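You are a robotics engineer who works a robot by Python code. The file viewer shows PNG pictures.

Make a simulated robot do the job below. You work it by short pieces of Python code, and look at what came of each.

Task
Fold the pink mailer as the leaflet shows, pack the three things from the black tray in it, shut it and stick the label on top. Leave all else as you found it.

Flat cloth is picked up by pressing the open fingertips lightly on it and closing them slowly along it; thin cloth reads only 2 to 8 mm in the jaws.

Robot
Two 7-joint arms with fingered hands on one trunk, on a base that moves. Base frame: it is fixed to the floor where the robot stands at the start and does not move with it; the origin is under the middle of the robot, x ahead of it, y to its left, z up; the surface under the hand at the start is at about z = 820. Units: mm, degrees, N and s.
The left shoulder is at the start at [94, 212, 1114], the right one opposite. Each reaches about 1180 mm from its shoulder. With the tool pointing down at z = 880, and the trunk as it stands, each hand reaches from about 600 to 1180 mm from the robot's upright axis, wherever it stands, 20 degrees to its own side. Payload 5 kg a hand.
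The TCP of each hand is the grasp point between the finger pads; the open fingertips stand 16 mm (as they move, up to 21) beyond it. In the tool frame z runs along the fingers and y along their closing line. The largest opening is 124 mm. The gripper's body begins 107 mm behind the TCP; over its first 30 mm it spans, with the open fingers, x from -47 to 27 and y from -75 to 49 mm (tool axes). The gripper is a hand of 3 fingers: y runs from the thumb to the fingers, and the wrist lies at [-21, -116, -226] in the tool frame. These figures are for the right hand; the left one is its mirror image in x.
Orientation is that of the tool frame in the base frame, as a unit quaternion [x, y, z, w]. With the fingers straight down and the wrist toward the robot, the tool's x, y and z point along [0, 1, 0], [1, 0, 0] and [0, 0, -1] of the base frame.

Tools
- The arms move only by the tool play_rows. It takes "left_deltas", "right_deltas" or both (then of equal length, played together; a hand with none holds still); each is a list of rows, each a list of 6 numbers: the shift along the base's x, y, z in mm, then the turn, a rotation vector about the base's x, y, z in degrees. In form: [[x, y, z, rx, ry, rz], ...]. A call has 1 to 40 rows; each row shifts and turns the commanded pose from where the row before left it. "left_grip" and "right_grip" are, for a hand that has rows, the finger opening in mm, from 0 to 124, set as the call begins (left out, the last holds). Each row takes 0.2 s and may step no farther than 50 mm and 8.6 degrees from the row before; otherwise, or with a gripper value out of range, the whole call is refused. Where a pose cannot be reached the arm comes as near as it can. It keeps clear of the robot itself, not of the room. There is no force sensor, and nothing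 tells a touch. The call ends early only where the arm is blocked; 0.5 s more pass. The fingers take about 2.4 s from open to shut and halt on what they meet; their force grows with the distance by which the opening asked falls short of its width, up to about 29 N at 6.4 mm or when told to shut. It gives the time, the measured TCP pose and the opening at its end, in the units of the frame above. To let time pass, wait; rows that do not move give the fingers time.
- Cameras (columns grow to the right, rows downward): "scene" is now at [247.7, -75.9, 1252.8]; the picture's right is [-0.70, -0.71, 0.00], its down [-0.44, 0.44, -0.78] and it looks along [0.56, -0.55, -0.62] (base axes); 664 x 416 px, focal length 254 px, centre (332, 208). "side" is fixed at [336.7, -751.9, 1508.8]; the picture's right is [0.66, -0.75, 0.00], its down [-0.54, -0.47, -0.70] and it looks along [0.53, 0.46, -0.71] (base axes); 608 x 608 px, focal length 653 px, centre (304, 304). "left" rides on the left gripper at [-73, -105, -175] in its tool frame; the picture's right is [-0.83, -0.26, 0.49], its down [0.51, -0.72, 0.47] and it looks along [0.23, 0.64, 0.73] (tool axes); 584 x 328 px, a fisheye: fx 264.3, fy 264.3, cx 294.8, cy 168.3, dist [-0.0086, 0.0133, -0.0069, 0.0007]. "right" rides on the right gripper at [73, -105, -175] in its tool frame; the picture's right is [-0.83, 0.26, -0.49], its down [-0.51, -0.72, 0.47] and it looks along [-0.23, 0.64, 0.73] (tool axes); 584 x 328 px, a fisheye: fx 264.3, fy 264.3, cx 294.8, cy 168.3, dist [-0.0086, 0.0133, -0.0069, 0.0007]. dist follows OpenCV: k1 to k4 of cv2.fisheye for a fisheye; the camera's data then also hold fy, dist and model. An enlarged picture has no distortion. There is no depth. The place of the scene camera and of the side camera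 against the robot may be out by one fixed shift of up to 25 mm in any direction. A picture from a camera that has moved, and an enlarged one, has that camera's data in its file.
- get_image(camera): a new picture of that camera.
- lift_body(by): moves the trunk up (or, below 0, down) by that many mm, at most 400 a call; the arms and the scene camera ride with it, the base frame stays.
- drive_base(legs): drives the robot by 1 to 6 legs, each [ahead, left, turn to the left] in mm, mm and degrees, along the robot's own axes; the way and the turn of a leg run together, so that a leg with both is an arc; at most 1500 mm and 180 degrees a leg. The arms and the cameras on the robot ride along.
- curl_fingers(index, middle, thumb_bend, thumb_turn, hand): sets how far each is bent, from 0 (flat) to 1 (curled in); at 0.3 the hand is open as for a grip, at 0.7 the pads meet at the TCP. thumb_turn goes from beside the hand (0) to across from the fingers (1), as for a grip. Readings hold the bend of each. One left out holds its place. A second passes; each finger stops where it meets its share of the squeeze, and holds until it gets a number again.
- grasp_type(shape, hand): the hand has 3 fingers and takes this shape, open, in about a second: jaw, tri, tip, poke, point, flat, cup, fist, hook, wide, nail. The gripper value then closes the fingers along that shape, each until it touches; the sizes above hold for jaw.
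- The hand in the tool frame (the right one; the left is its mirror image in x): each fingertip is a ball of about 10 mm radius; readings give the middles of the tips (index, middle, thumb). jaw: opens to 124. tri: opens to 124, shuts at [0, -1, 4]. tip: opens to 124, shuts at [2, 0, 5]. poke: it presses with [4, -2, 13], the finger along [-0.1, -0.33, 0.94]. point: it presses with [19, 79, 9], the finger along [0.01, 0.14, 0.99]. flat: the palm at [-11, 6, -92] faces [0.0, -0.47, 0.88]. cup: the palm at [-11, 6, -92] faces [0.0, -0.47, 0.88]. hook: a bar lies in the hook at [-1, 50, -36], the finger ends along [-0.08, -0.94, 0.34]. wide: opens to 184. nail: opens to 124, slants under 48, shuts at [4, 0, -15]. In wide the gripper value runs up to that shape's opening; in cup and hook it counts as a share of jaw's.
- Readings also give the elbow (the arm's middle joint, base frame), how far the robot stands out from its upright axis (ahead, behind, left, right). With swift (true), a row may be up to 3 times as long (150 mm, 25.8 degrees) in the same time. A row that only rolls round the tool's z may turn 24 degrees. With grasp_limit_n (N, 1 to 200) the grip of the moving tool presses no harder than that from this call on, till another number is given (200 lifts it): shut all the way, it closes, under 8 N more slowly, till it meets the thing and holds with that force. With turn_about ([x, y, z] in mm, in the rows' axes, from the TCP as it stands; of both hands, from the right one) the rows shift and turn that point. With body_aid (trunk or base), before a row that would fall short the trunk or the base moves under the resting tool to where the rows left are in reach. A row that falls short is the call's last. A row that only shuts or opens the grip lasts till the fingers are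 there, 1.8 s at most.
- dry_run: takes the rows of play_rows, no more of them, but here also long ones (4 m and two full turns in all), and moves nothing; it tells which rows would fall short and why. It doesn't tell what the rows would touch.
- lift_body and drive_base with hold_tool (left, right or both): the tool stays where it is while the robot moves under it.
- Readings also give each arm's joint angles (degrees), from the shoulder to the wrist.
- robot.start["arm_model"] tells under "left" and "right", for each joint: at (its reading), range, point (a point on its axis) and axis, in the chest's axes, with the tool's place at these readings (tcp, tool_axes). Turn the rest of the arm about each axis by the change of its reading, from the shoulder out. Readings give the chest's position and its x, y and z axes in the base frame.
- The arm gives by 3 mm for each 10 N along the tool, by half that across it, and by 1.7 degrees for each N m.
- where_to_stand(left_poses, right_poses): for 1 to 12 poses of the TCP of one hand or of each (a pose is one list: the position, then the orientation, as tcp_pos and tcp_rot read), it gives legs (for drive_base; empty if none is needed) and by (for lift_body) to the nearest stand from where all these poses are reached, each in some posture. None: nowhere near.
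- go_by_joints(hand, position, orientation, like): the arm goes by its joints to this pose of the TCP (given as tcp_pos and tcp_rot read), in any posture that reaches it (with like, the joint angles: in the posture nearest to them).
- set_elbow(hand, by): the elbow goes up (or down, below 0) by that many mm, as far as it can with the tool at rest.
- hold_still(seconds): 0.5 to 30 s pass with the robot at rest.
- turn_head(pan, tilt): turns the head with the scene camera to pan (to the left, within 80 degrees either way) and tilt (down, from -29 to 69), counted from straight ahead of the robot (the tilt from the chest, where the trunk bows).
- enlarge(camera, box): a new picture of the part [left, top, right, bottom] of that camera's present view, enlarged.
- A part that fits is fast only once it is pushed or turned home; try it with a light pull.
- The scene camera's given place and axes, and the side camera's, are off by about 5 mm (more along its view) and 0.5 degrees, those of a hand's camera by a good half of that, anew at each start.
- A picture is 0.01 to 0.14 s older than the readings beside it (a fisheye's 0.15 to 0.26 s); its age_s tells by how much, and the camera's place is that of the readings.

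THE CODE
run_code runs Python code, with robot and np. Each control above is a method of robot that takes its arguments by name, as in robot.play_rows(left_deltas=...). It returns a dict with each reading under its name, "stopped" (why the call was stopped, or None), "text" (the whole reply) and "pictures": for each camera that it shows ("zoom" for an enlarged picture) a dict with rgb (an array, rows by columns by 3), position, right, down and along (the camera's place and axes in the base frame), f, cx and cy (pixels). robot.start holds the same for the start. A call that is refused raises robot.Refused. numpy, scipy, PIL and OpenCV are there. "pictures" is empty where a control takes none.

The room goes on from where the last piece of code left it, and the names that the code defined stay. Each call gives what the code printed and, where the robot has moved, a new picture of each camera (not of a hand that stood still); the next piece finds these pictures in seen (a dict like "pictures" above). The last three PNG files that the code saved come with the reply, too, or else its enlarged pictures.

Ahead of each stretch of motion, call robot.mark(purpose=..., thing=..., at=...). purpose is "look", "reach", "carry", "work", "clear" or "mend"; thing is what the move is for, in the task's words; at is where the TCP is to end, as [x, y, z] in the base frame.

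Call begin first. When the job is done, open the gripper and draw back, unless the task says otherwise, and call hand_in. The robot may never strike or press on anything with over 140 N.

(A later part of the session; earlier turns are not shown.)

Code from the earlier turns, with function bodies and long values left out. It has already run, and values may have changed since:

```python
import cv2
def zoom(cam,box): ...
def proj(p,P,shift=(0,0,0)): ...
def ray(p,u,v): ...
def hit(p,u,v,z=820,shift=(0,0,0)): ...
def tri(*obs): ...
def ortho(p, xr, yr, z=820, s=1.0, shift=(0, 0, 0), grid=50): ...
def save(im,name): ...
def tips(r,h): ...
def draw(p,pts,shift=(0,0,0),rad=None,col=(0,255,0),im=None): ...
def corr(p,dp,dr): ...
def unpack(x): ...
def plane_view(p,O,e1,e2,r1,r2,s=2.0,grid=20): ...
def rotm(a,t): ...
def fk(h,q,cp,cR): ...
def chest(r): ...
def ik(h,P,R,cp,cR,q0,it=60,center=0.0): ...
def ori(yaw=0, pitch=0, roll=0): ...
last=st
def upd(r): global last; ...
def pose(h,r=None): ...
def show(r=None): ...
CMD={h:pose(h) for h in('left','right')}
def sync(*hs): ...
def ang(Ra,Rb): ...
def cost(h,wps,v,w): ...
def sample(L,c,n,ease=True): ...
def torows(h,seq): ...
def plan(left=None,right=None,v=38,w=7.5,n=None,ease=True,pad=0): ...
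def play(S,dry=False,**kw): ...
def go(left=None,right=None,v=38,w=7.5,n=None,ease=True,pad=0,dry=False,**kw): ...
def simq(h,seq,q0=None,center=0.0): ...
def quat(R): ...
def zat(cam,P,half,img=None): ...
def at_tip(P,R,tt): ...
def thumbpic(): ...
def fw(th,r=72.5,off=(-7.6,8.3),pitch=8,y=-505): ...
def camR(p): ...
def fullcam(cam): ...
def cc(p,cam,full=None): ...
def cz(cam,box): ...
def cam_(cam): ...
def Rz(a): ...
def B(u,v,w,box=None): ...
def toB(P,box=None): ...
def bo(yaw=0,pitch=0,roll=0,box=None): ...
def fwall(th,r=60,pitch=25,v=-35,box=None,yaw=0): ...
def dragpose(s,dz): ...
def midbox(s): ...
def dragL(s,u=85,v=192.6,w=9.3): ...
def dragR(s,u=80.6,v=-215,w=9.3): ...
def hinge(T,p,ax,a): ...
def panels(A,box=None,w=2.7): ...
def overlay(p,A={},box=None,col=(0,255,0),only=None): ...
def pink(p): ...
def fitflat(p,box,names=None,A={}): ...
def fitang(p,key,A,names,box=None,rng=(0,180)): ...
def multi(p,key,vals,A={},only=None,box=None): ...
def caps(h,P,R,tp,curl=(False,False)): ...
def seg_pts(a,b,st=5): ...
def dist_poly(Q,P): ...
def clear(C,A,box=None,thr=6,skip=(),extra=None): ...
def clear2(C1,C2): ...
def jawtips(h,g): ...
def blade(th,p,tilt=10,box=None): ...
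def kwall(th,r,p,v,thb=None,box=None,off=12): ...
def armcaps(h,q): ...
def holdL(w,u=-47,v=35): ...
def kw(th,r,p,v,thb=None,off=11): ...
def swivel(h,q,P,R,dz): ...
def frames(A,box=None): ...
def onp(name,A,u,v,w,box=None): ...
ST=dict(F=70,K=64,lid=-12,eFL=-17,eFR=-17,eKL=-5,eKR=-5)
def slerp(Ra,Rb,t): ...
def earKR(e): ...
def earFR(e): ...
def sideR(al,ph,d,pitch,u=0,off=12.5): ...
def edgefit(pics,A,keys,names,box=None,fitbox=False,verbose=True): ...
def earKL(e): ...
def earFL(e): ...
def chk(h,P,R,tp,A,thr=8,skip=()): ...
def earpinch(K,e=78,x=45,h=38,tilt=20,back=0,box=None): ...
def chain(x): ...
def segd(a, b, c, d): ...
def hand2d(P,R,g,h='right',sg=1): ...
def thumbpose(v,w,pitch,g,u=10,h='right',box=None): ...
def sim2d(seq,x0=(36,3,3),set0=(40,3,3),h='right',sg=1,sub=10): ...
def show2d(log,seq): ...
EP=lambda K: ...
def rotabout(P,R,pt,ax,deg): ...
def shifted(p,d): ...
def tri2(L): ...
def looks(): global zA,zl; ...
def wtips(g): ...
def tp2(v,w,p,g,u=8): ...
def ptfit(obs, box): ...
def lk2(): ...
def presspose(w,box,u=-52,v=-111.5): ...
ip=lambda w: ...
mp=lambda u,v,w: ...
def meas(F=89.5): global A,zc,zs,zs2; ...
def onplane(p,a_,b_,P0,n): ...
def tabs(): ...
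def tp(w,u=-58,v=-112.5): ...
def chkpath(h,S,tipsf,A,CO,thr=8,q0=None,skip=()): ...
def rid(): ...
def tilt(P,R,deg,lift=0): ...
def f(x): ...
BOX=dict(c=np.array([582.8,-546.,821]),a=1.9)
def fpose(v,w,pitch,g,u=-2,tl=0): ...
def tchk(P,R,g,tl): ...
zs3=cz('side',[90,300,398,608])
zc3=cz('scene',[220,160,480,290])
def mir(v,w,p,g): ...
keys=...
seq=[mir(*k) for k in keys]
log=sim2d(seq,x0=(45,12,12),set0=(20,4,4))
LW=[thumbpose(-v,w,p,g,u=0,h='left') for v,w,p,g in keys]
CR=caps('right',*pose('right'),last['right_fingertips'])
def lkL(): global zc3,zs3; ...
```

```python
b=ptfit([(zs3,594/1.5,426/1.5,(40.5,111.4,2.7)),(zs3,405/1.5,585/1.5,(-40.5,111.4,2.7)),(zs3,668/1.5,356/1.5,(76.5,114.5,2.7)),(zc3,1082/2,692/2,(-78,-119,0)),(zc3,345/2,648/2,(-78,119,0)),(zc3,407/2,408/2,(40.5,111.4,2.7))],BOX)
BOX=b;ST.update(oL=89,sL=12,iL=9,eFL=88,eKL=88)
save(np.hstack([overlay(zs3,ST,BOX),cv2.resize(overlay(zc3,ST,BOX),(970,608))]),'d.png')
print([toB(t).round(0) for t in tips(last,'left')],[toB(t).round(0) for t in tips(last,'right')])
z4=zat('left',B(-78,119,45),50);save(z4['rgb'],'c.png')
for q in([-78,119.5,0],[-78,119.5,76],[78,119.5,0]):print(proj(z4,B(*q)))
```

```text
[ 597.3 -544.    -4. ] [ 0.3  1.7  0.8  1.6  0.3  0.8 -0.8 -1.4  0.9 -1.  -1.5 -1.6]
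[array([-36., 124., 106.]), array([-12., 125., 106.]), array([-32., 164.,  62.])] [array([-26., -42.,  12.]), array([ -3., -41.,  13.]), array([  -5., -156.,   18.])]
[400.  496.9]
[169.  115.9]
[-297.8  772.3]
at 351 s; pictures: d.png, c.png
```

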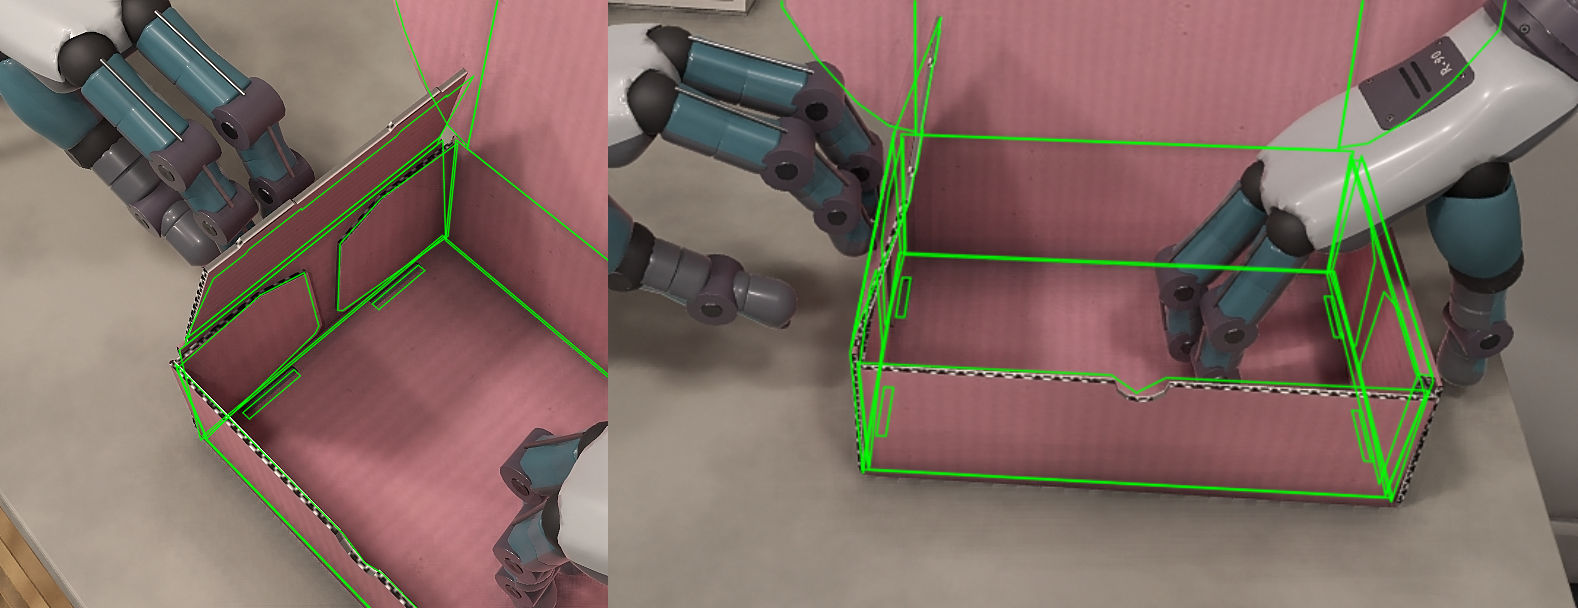

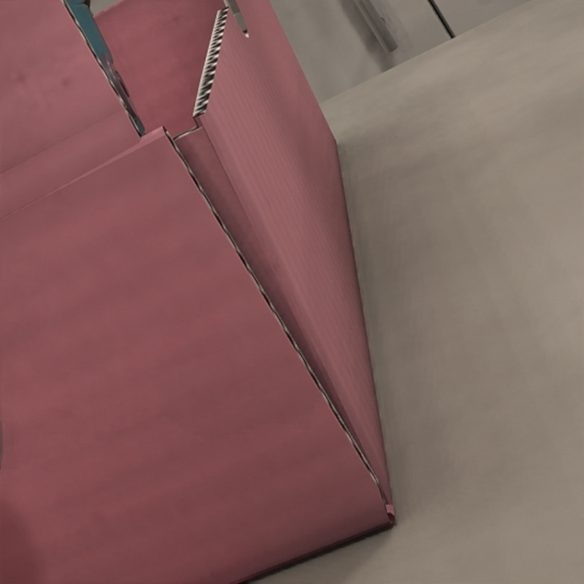

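```python
BOX=dict(c=np.array([597.3,-542.,821]),a=-4.0)
UL=-27
def LP(v,w,p,g): return thumbpose(-v,w,p,g,u=UL,h='left')
print(toB(CMD['left'][0]),toB(LP(162,61,50,38)[0]))
Pr,Rr=CMD['right']
robot.mark(purpose='work',thing='pink mailer left inner panel',at=LP(133,59,48,38)[0].round().tolist())
r=go(left=[LP(150,63,50,38),LP(138,61,48,38),LP(133,58,46,38)],right=[(Pr+[0,0,-2],Rr)],v=6)
print([toB(t).round(0) for t in tips(last,'left')],[toB(t).round(0) for t in tips(last,'right')]);print(last['left_joint angles'])
lkL();z4=zat('left',B(-78,119,45),50);save(z4['rgb'],'c.png')
```

```text
[-29.5 143.   86.6] [-27.  145.8  86.6]
left at [ 578.8 -423.4  905.8] err [0.4 2.  2.4] rot err 0.5 grip 38.7
right at [ 578.9 -640.6  840.2] err [-1.1  2.2  3.9] rot err 0.7 grip 97.3
[array([-35.,  92., 103.]), array([-10.,  94., 102.]), array([-27., 136.,  61.])] [array([-27., -44.,  12.]), array([ -2., -41.,  12.]), array([  -5., -158.,   17.])]
[133.2, 50.2, -118.3, 98.9, 13.2, 48.2, 65.9]
at 353 s; pictures: scene, left, side, a.png, b.png, c.png
```

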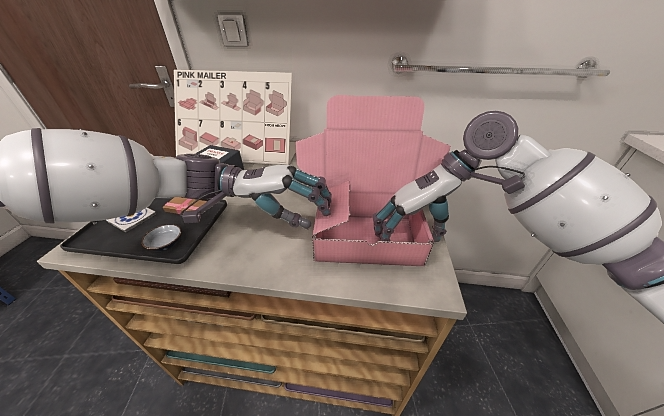

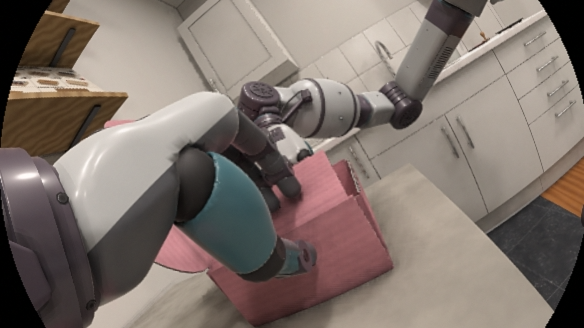

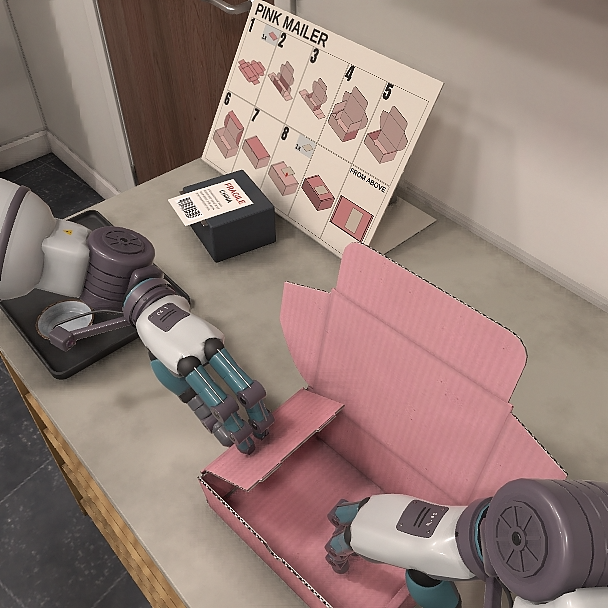

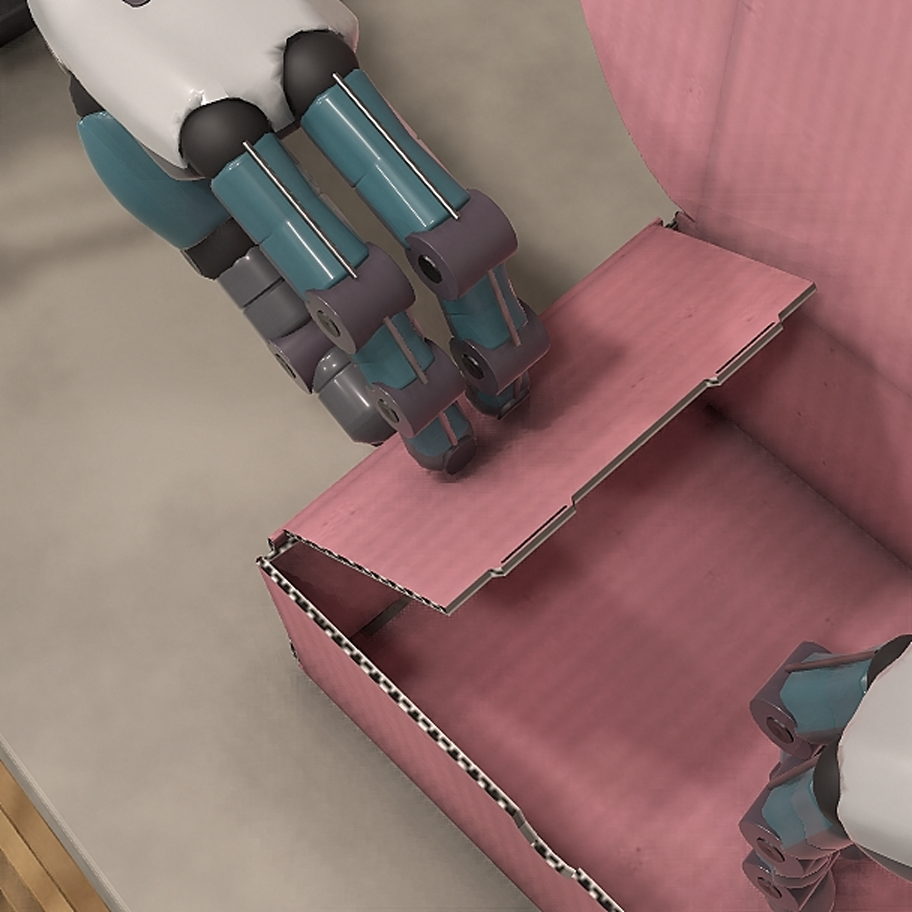

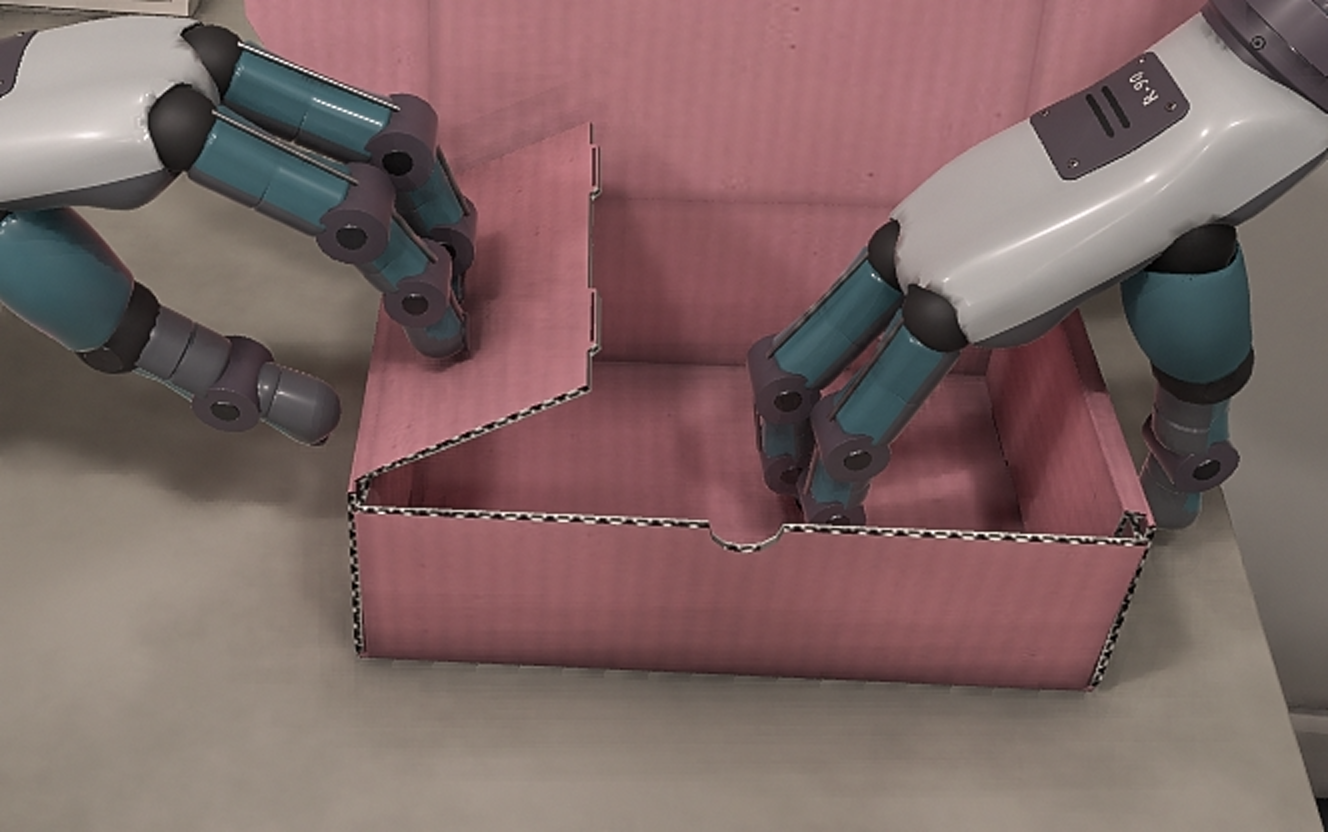

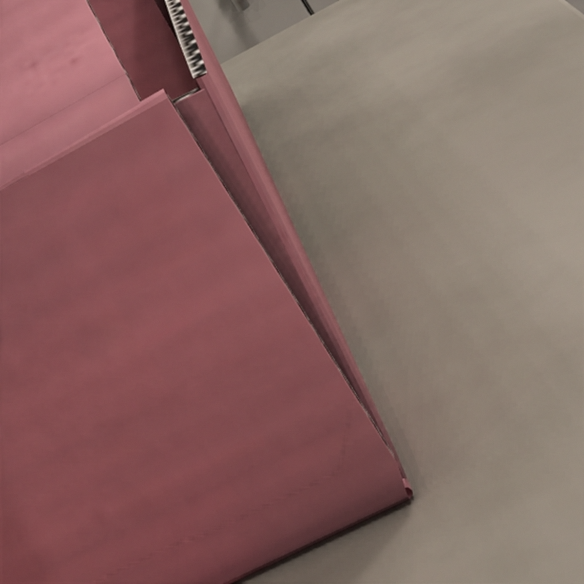

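```python
b=ptfit([(zc3,1095/2,690/2,(-78,-119,0)),(zc3,358/2,657/2,(-78,119,0))],BOX)
X=hit(z4,412,497,821);print(toB(X))
BOX=dict(c=np.array([596.5,-545.5,821]),a=-3.0)
z5=zat('right',B(0,115,50),48);save(z5['rgb'],'a.png')
ST.update(oL=90,sL=38,iL=27,eFL=90,eKL=90);save(overlay(z5,ST,BOX,only=['eFL','eKL','oL','iL','slotFL','slotKL']),'b.png')
z6=zat('scene',B(-76,115,70),14);z7=zat('side',B(76,115,76),24);save(np.hstack([cv2.resize(z6['rgb'],(970,608)),z7['rgb']]),'c.png')
```

```text
[ 595.7 -549.    -3.3] [-0.  -0.1  0.   0.1]
[-78.3 118.3   0. ]
at 353 s; pictures: a.png, b.png, c.png
```

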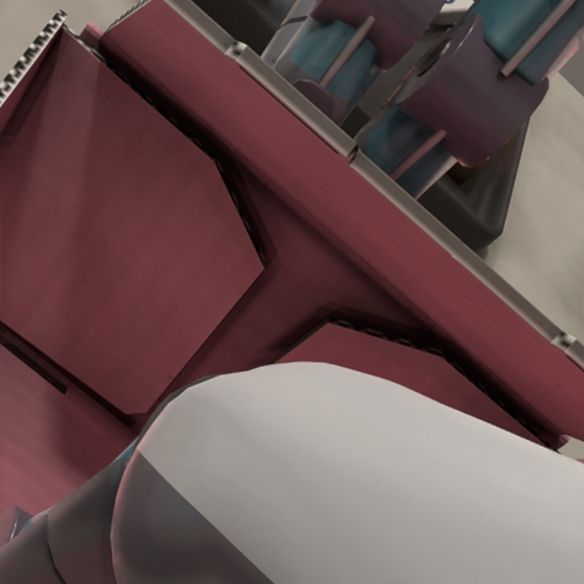

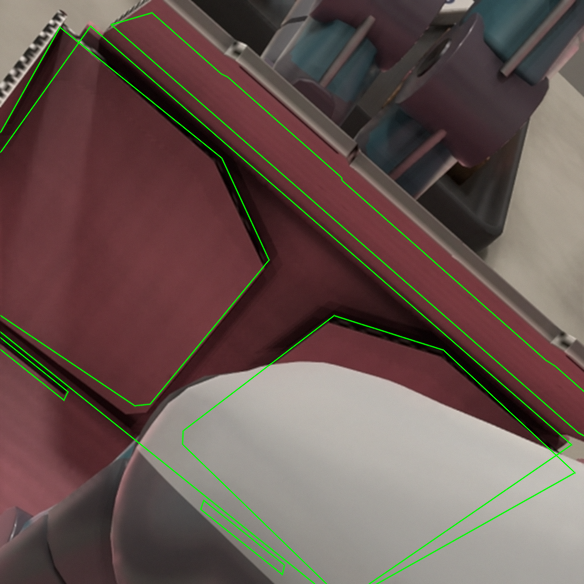

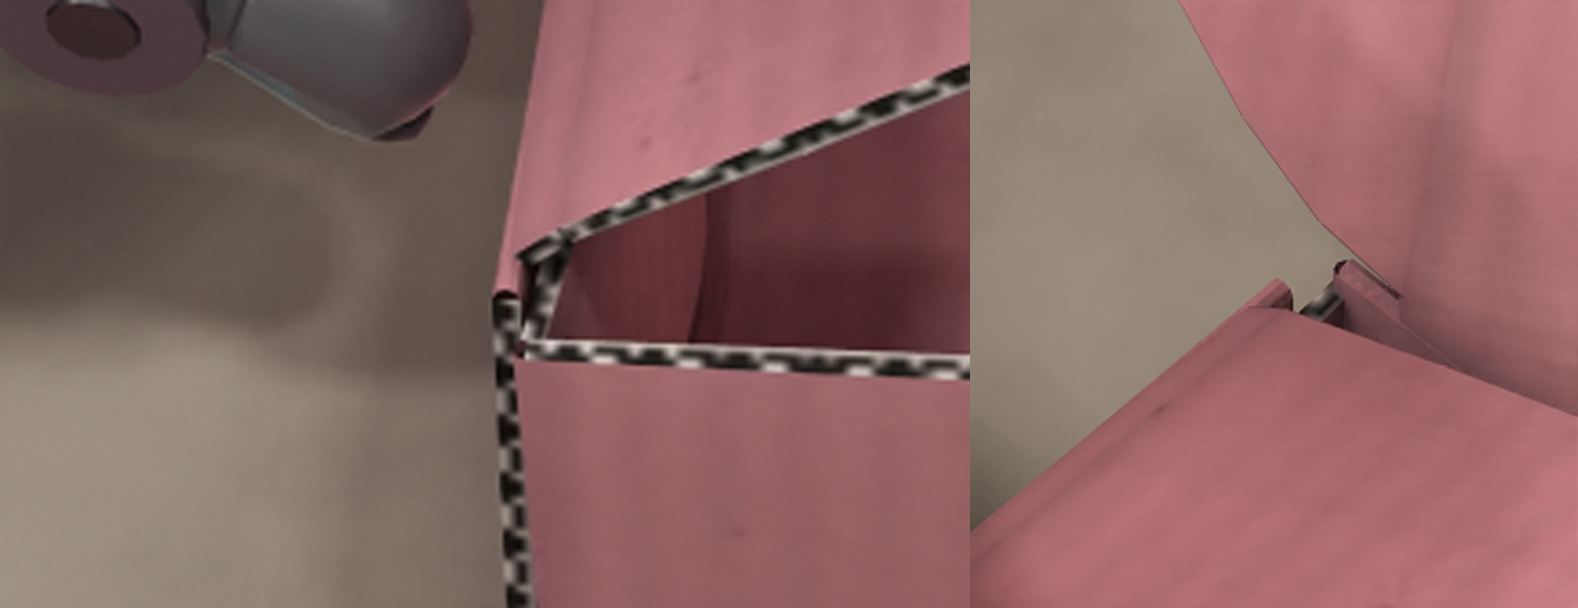

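```python
BOX=dict(c=np.array([596.5,-543.7,821]),a=-3.3)
UL=-25;print(toB(CMD['left'][0]))
r=go(left=[LP(130.5,54,38,38),LP(130.5,42,34.5,38)],v=4,w=2.5)
print([toB(t).round(0) for t in tips(last,'left')],[toB(t).round(0) for t in tips(last,'right')]);print(last['left_joint angles'])
def lkL2():
    global z5,z6,z7,zc3
    z5=zat('right',B(0,115,50),48);z6=zat('scene',B(-76,105,60),22);z7=zat('side',B(20,100,60),70);save(np.hstack([cv2.resize(z6['rgb'],(970,608)),z7['rgb']]),'c.png')
    z4=zat('left',B(-78,119,45),50);save(np.hstack([z5['rgb'],z4['rgb']]),'a.png')
lkL2()
```

```text
[-24.9 117.1  82.4]
left at [ 578.9 -433.8  884.7] err [1.1 0.6 1.4] rot err 0.3 grip 38.7
[array([-33.,  81.,  77.]), array([-10.,  81.,  76.]), array([-24., 132.,  44.])] [array([-27., -41.,  12.]), array([ -1., -39.,  12.]), array([  -7., -156.,   17.])]
[140.0, 46.8, -124.6, 100.9, 6.3, 41.3, 73.2]
at 355 s; pictures: scene, left, side, c.png, a.png
```

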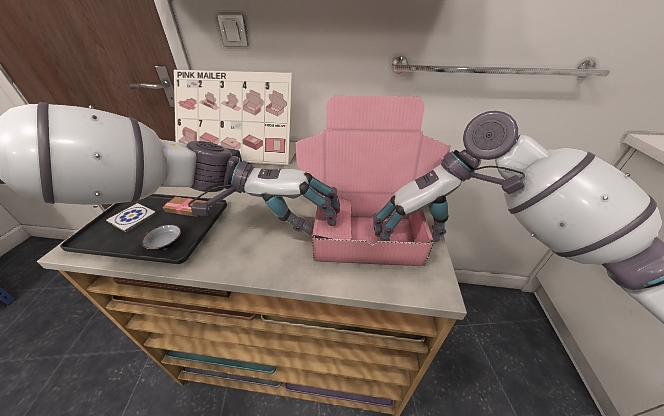

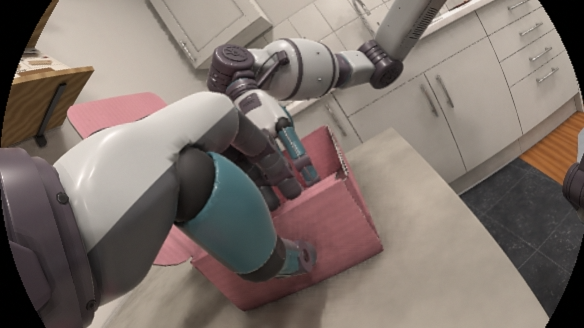

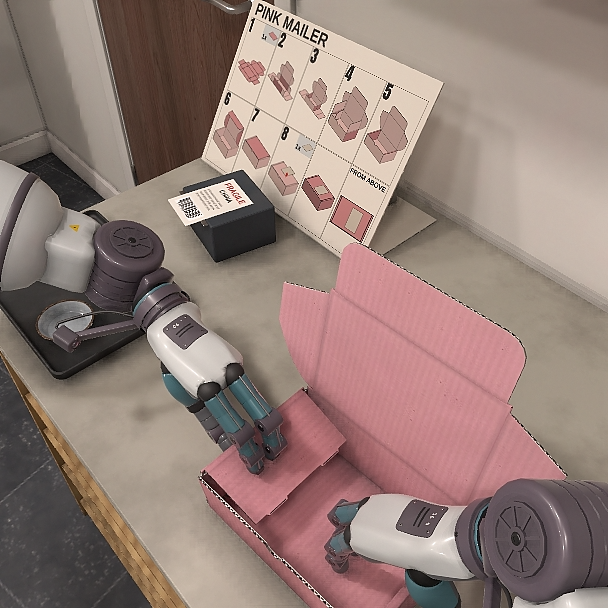

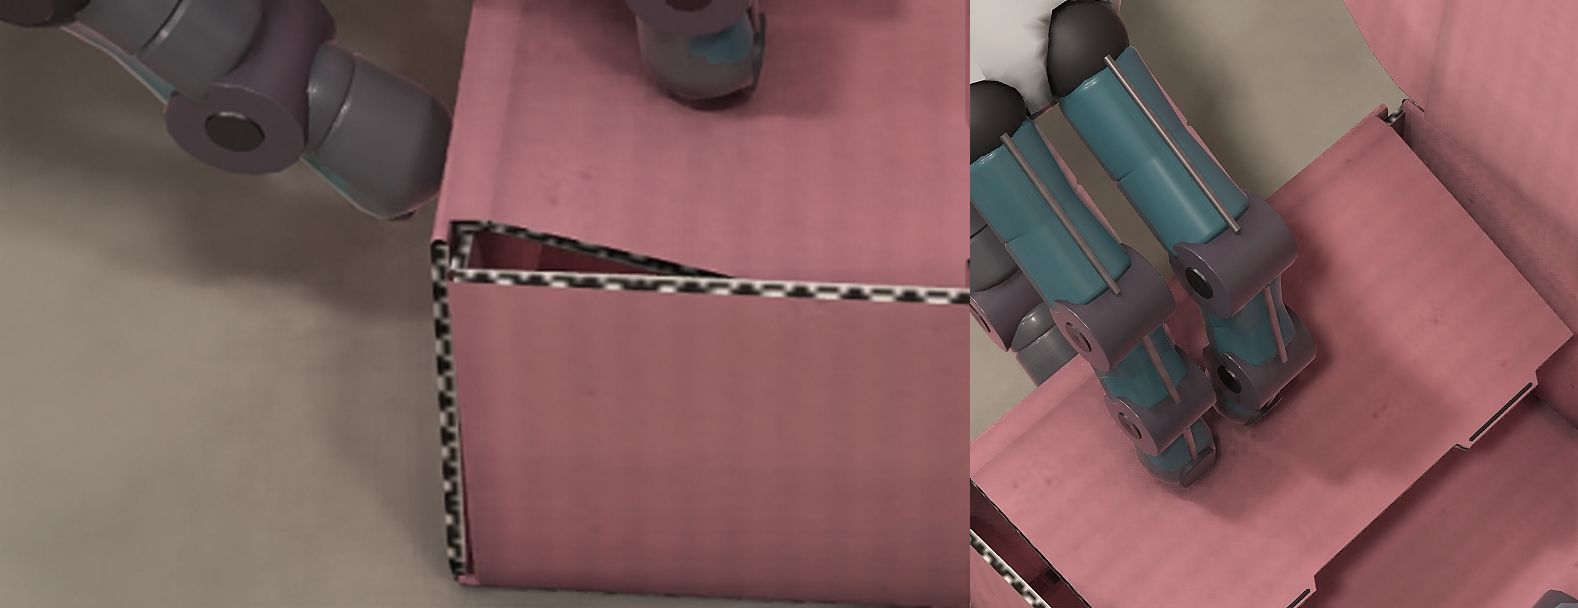

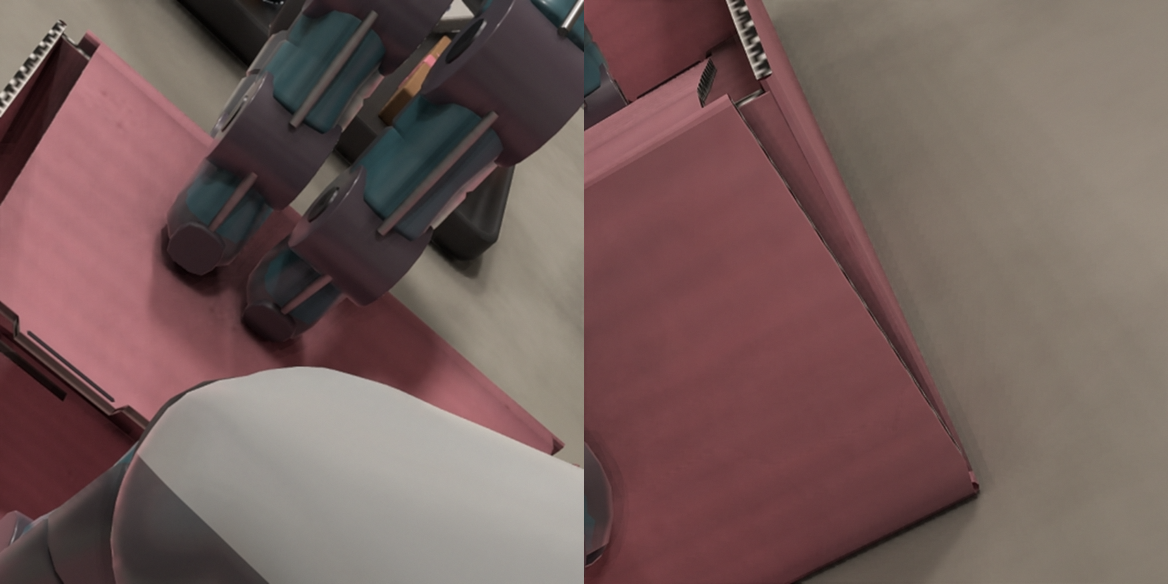

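```python
W=[LP(130.5,36,25,38),LP(130.5,30,16,38),LP(130.5,24,8,38)]
S=plan(left=W,v=4,w=3)['left']
r=play({'left':S},dry=True)
robot.mark(purpose='work',thing='pink mailer left inner panel',at=W[-1][0].round().tolist())
r=play({'left':S[:5]})
if np.linalg.norm(pose('left')[0]-CMD['left'][0])<4.5: r=play({'left':S[5:]})
print([toB(t).round(0) for t in tips(last,'left')],[toB(t).round(0) for t in tips(last,'right')]);print(last['left_joint angles'])
lkL2()
```

```text
every row is in reach
left fingertips at the last pose, as now bent (base frame): [[568.0, -470.0, 853.0], [592.0, -472.0, 853.0], [580.0, -410.0, 845.0]]
left at [ 577.5 -438.8  871.9] err [-0.1 -0.8  1.3] rot err 0.3 grip 39.6
left at [ 579.2 -441.2  854. ] err [ 1.8 -0.1  0.9] rot err 0.5 grip 38.8
[array([-32.,  72.,  32.]), array([-8., 70., 31.]), array([-23., 131.,  26.])] [array([-28., -40.,  13.]), array([ -4., -37.,  13.]), array([  -8., -155.,   18.])]
[150.8, 35.8, -132.7, 103.0, -21.7, 34.5, 104.5]
at 358 s; pictures: scene, left, side, c.png, a.png
```

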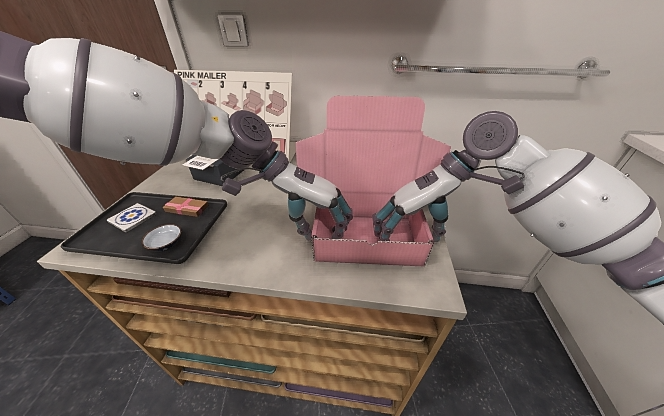

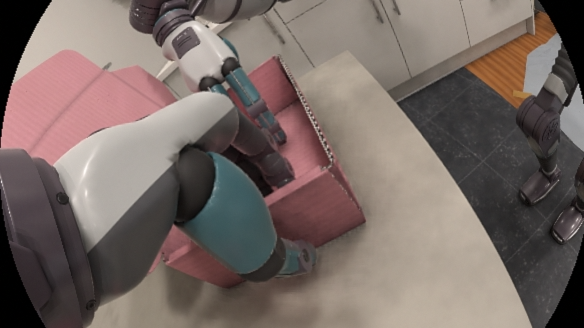

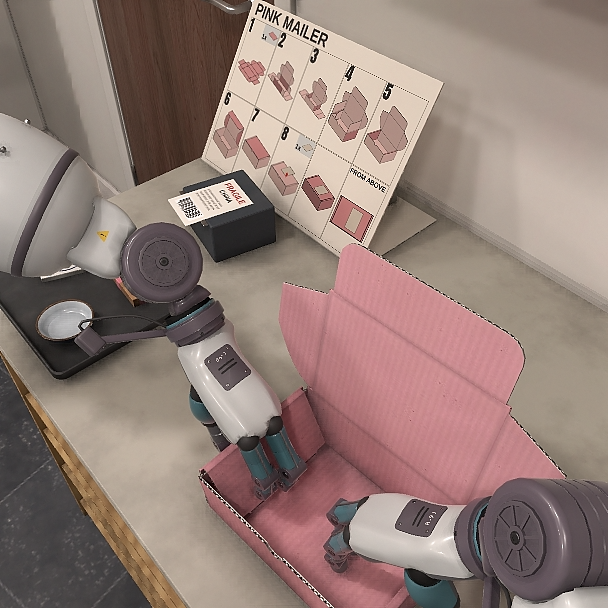

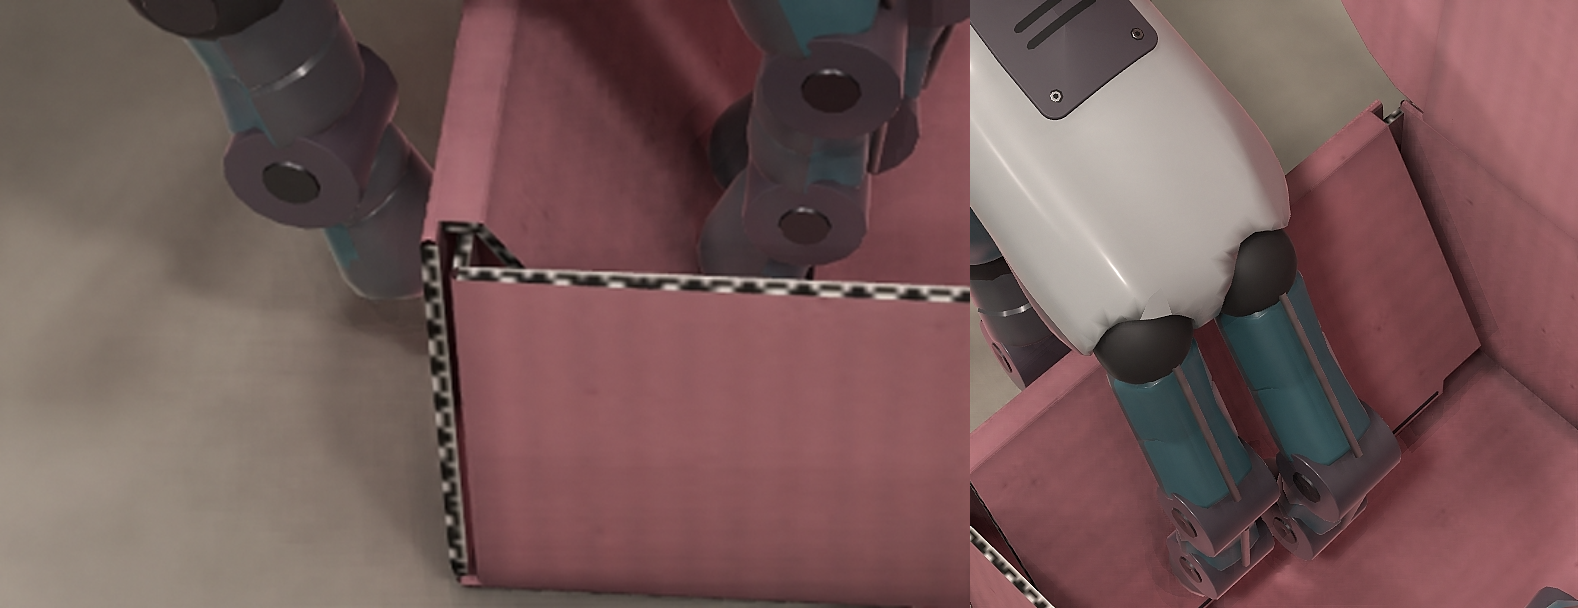

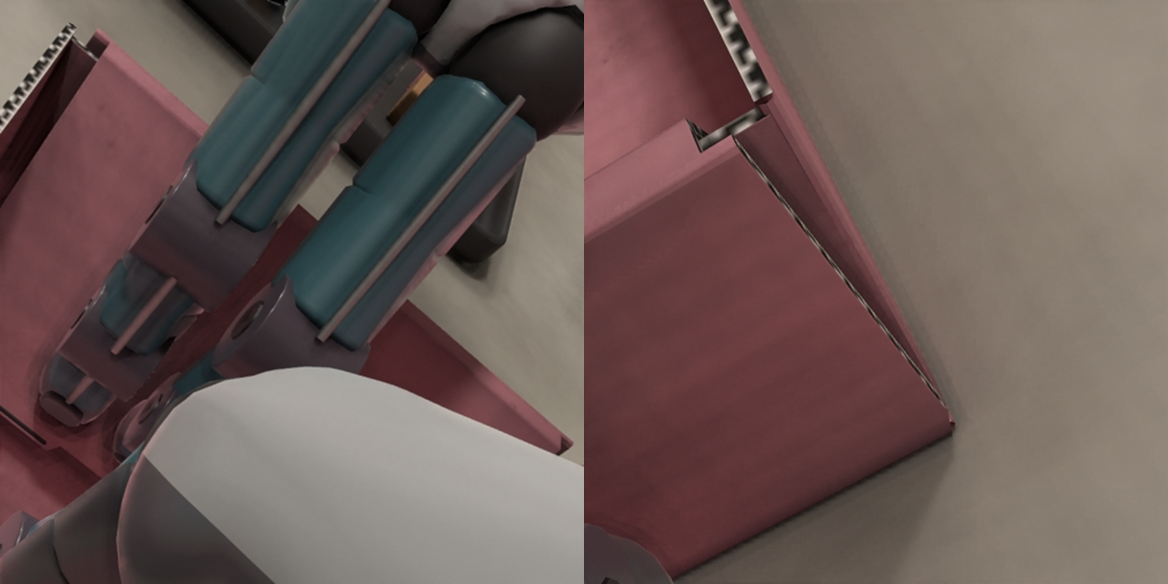

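```python
W=[LP(130.5,22,4,10)]
r=go(left=W,n=4,pad=3,ease=False,left_grip=6)
print([toB(t).round(0) for t in tips(last,'left')],[toB(t).round(0) for t in tips(last,'right')]);print(last['left_joint angles'],last['left_fingertips'])
def lkL3():
    z6=zat('scene',B(-76,112,72),12);z7=zat('side',B(40,111,4),26);z8=zat('side',B(-40,111,4),26);save(np.hstack([cv2.resize(z6['rgb'],(970,608)),z7['rgb']]),'c.png')
    z5=zat('right',B(-40,111,4),18);save(np.hstack([cv2.resize(z5['rgb'],(608,608)),z8['rgb']]),'a.png')
lkL3()
```

```text
left at [ 579.1 -427.3  848.6] err [0.9 0.3 0.5] rot err 0.4 grip 15.6
[array([-32., 100.,  26.]), array([ -9., 101.,  25.]), array([-25., 124.,  26.])] [array([-28., -40.,  12.]), array([ -3., -37.,  12.]), array([  -8., -154.,   17.])]
[149.7, 36.8, -130.8, 103.1, -30.9, 36.4, 112.1] [[-8.0, 15.2, 2.8], [15.6, 14.4, 3.0], [-1.0, -8.8, 1.1]]
at 360 s; pictures: scene, left, side, c.png, a.png
```

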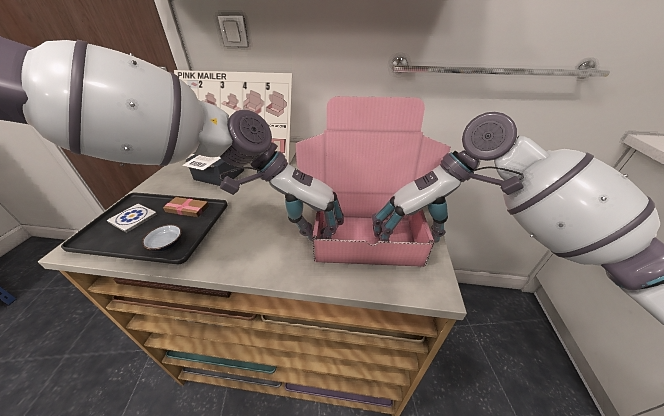

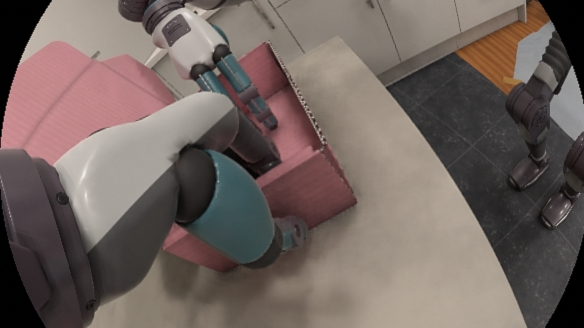

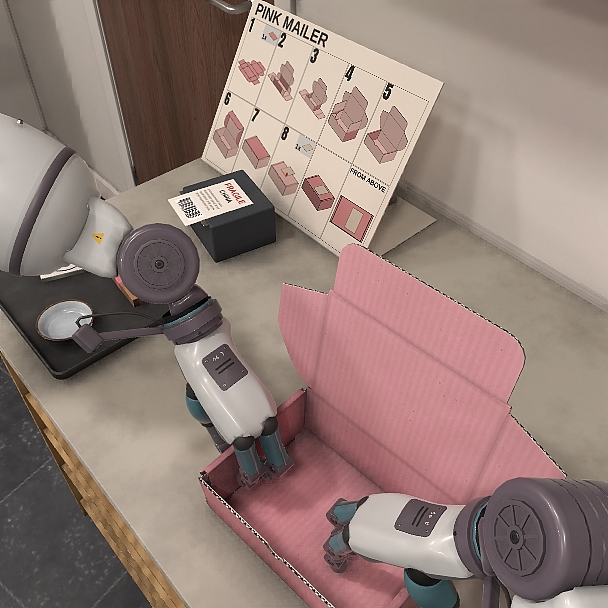

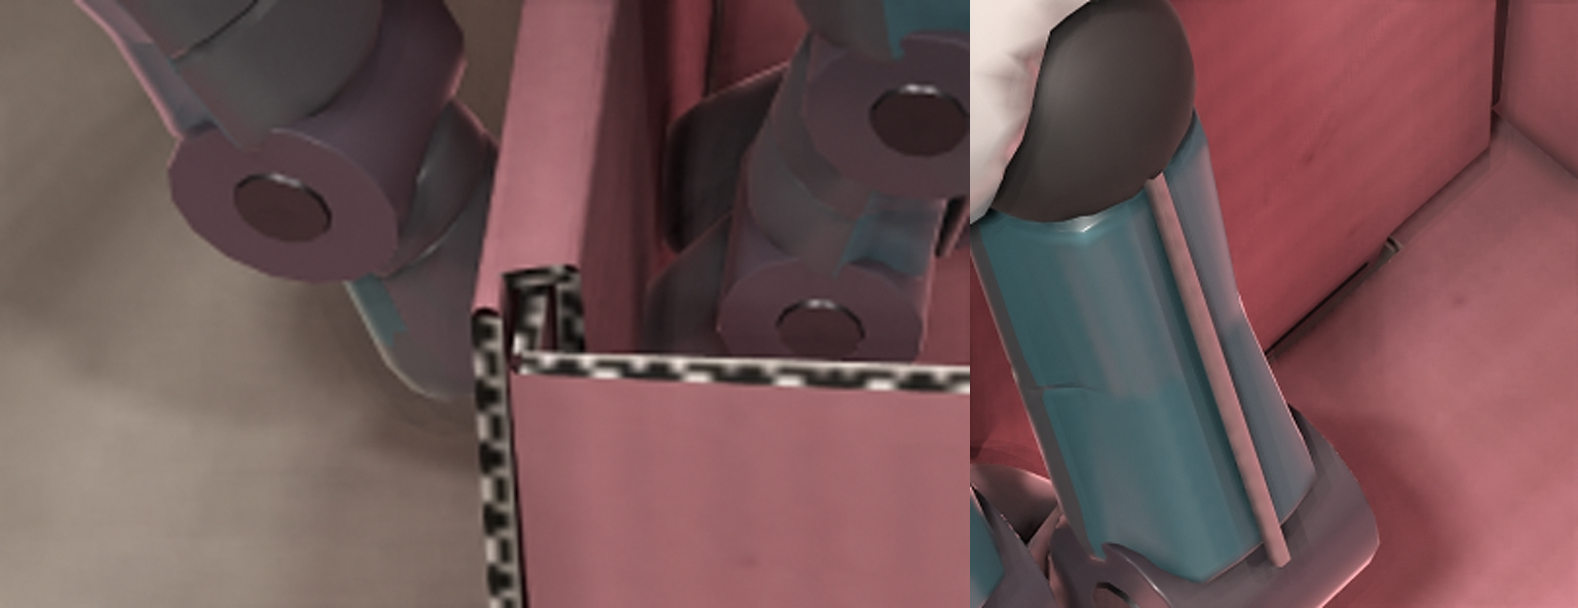

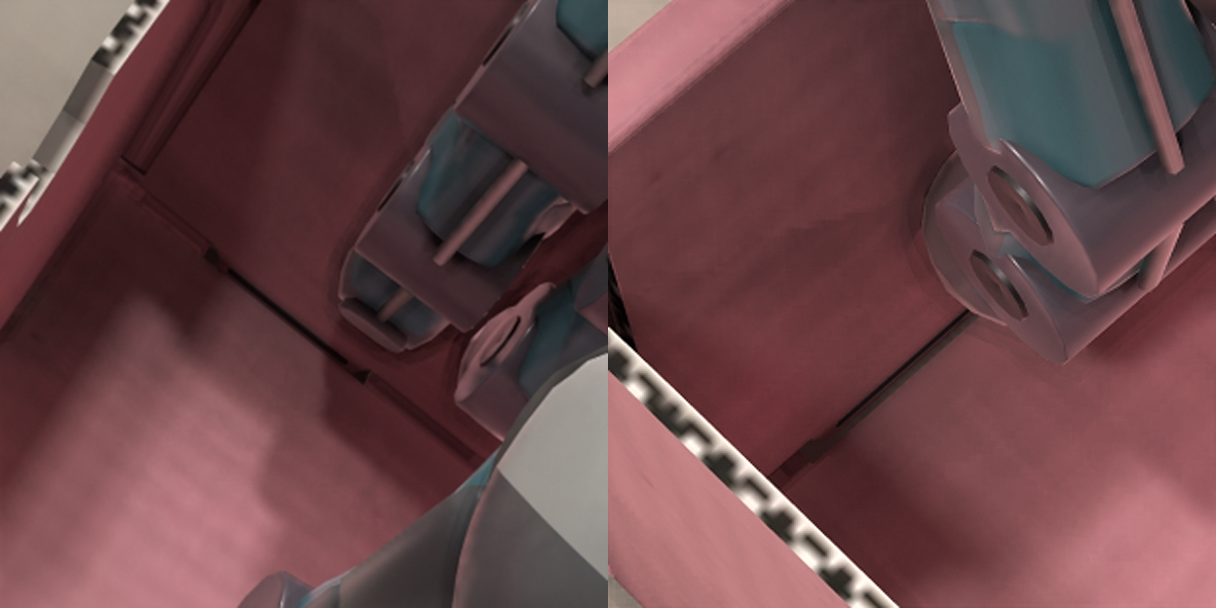

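```python
P,R=CMD['left']
r=go(left=[(P+[0,0,-6],R)],n=3,ease=False)
z6a=zat('scene',B(-76,112,72),12)
r=play({'left':[CMD['left']]*3},left_grip=30)
print([toB(t).round(0) for t in tips(last,'left')],[toB(t).round(0) for t in tips(last,'right')])
lkL3();save(z6a['rgb'],'b.png')
```

```text
left at [ 579.1 -427.8  848.3] err [ 0.9 -0.2  6.2] rot err 0.3 grip 14.2
left at [ 578.6 -426.3  843.3] err [0.4 1.3 1.2] rot err 0.4 grip 31.1
[array([-32.,  91.,  19.]), array([-10.,  91.,  20.]), array([-24., 141.,  18.])] [array([-28., -39.,  12.]), array([ -4., -37.,  12.]), array([  -8., -154.,   17.])]
at 362 s; pictures: scene, left, side, c.png, a.png, b.png
```

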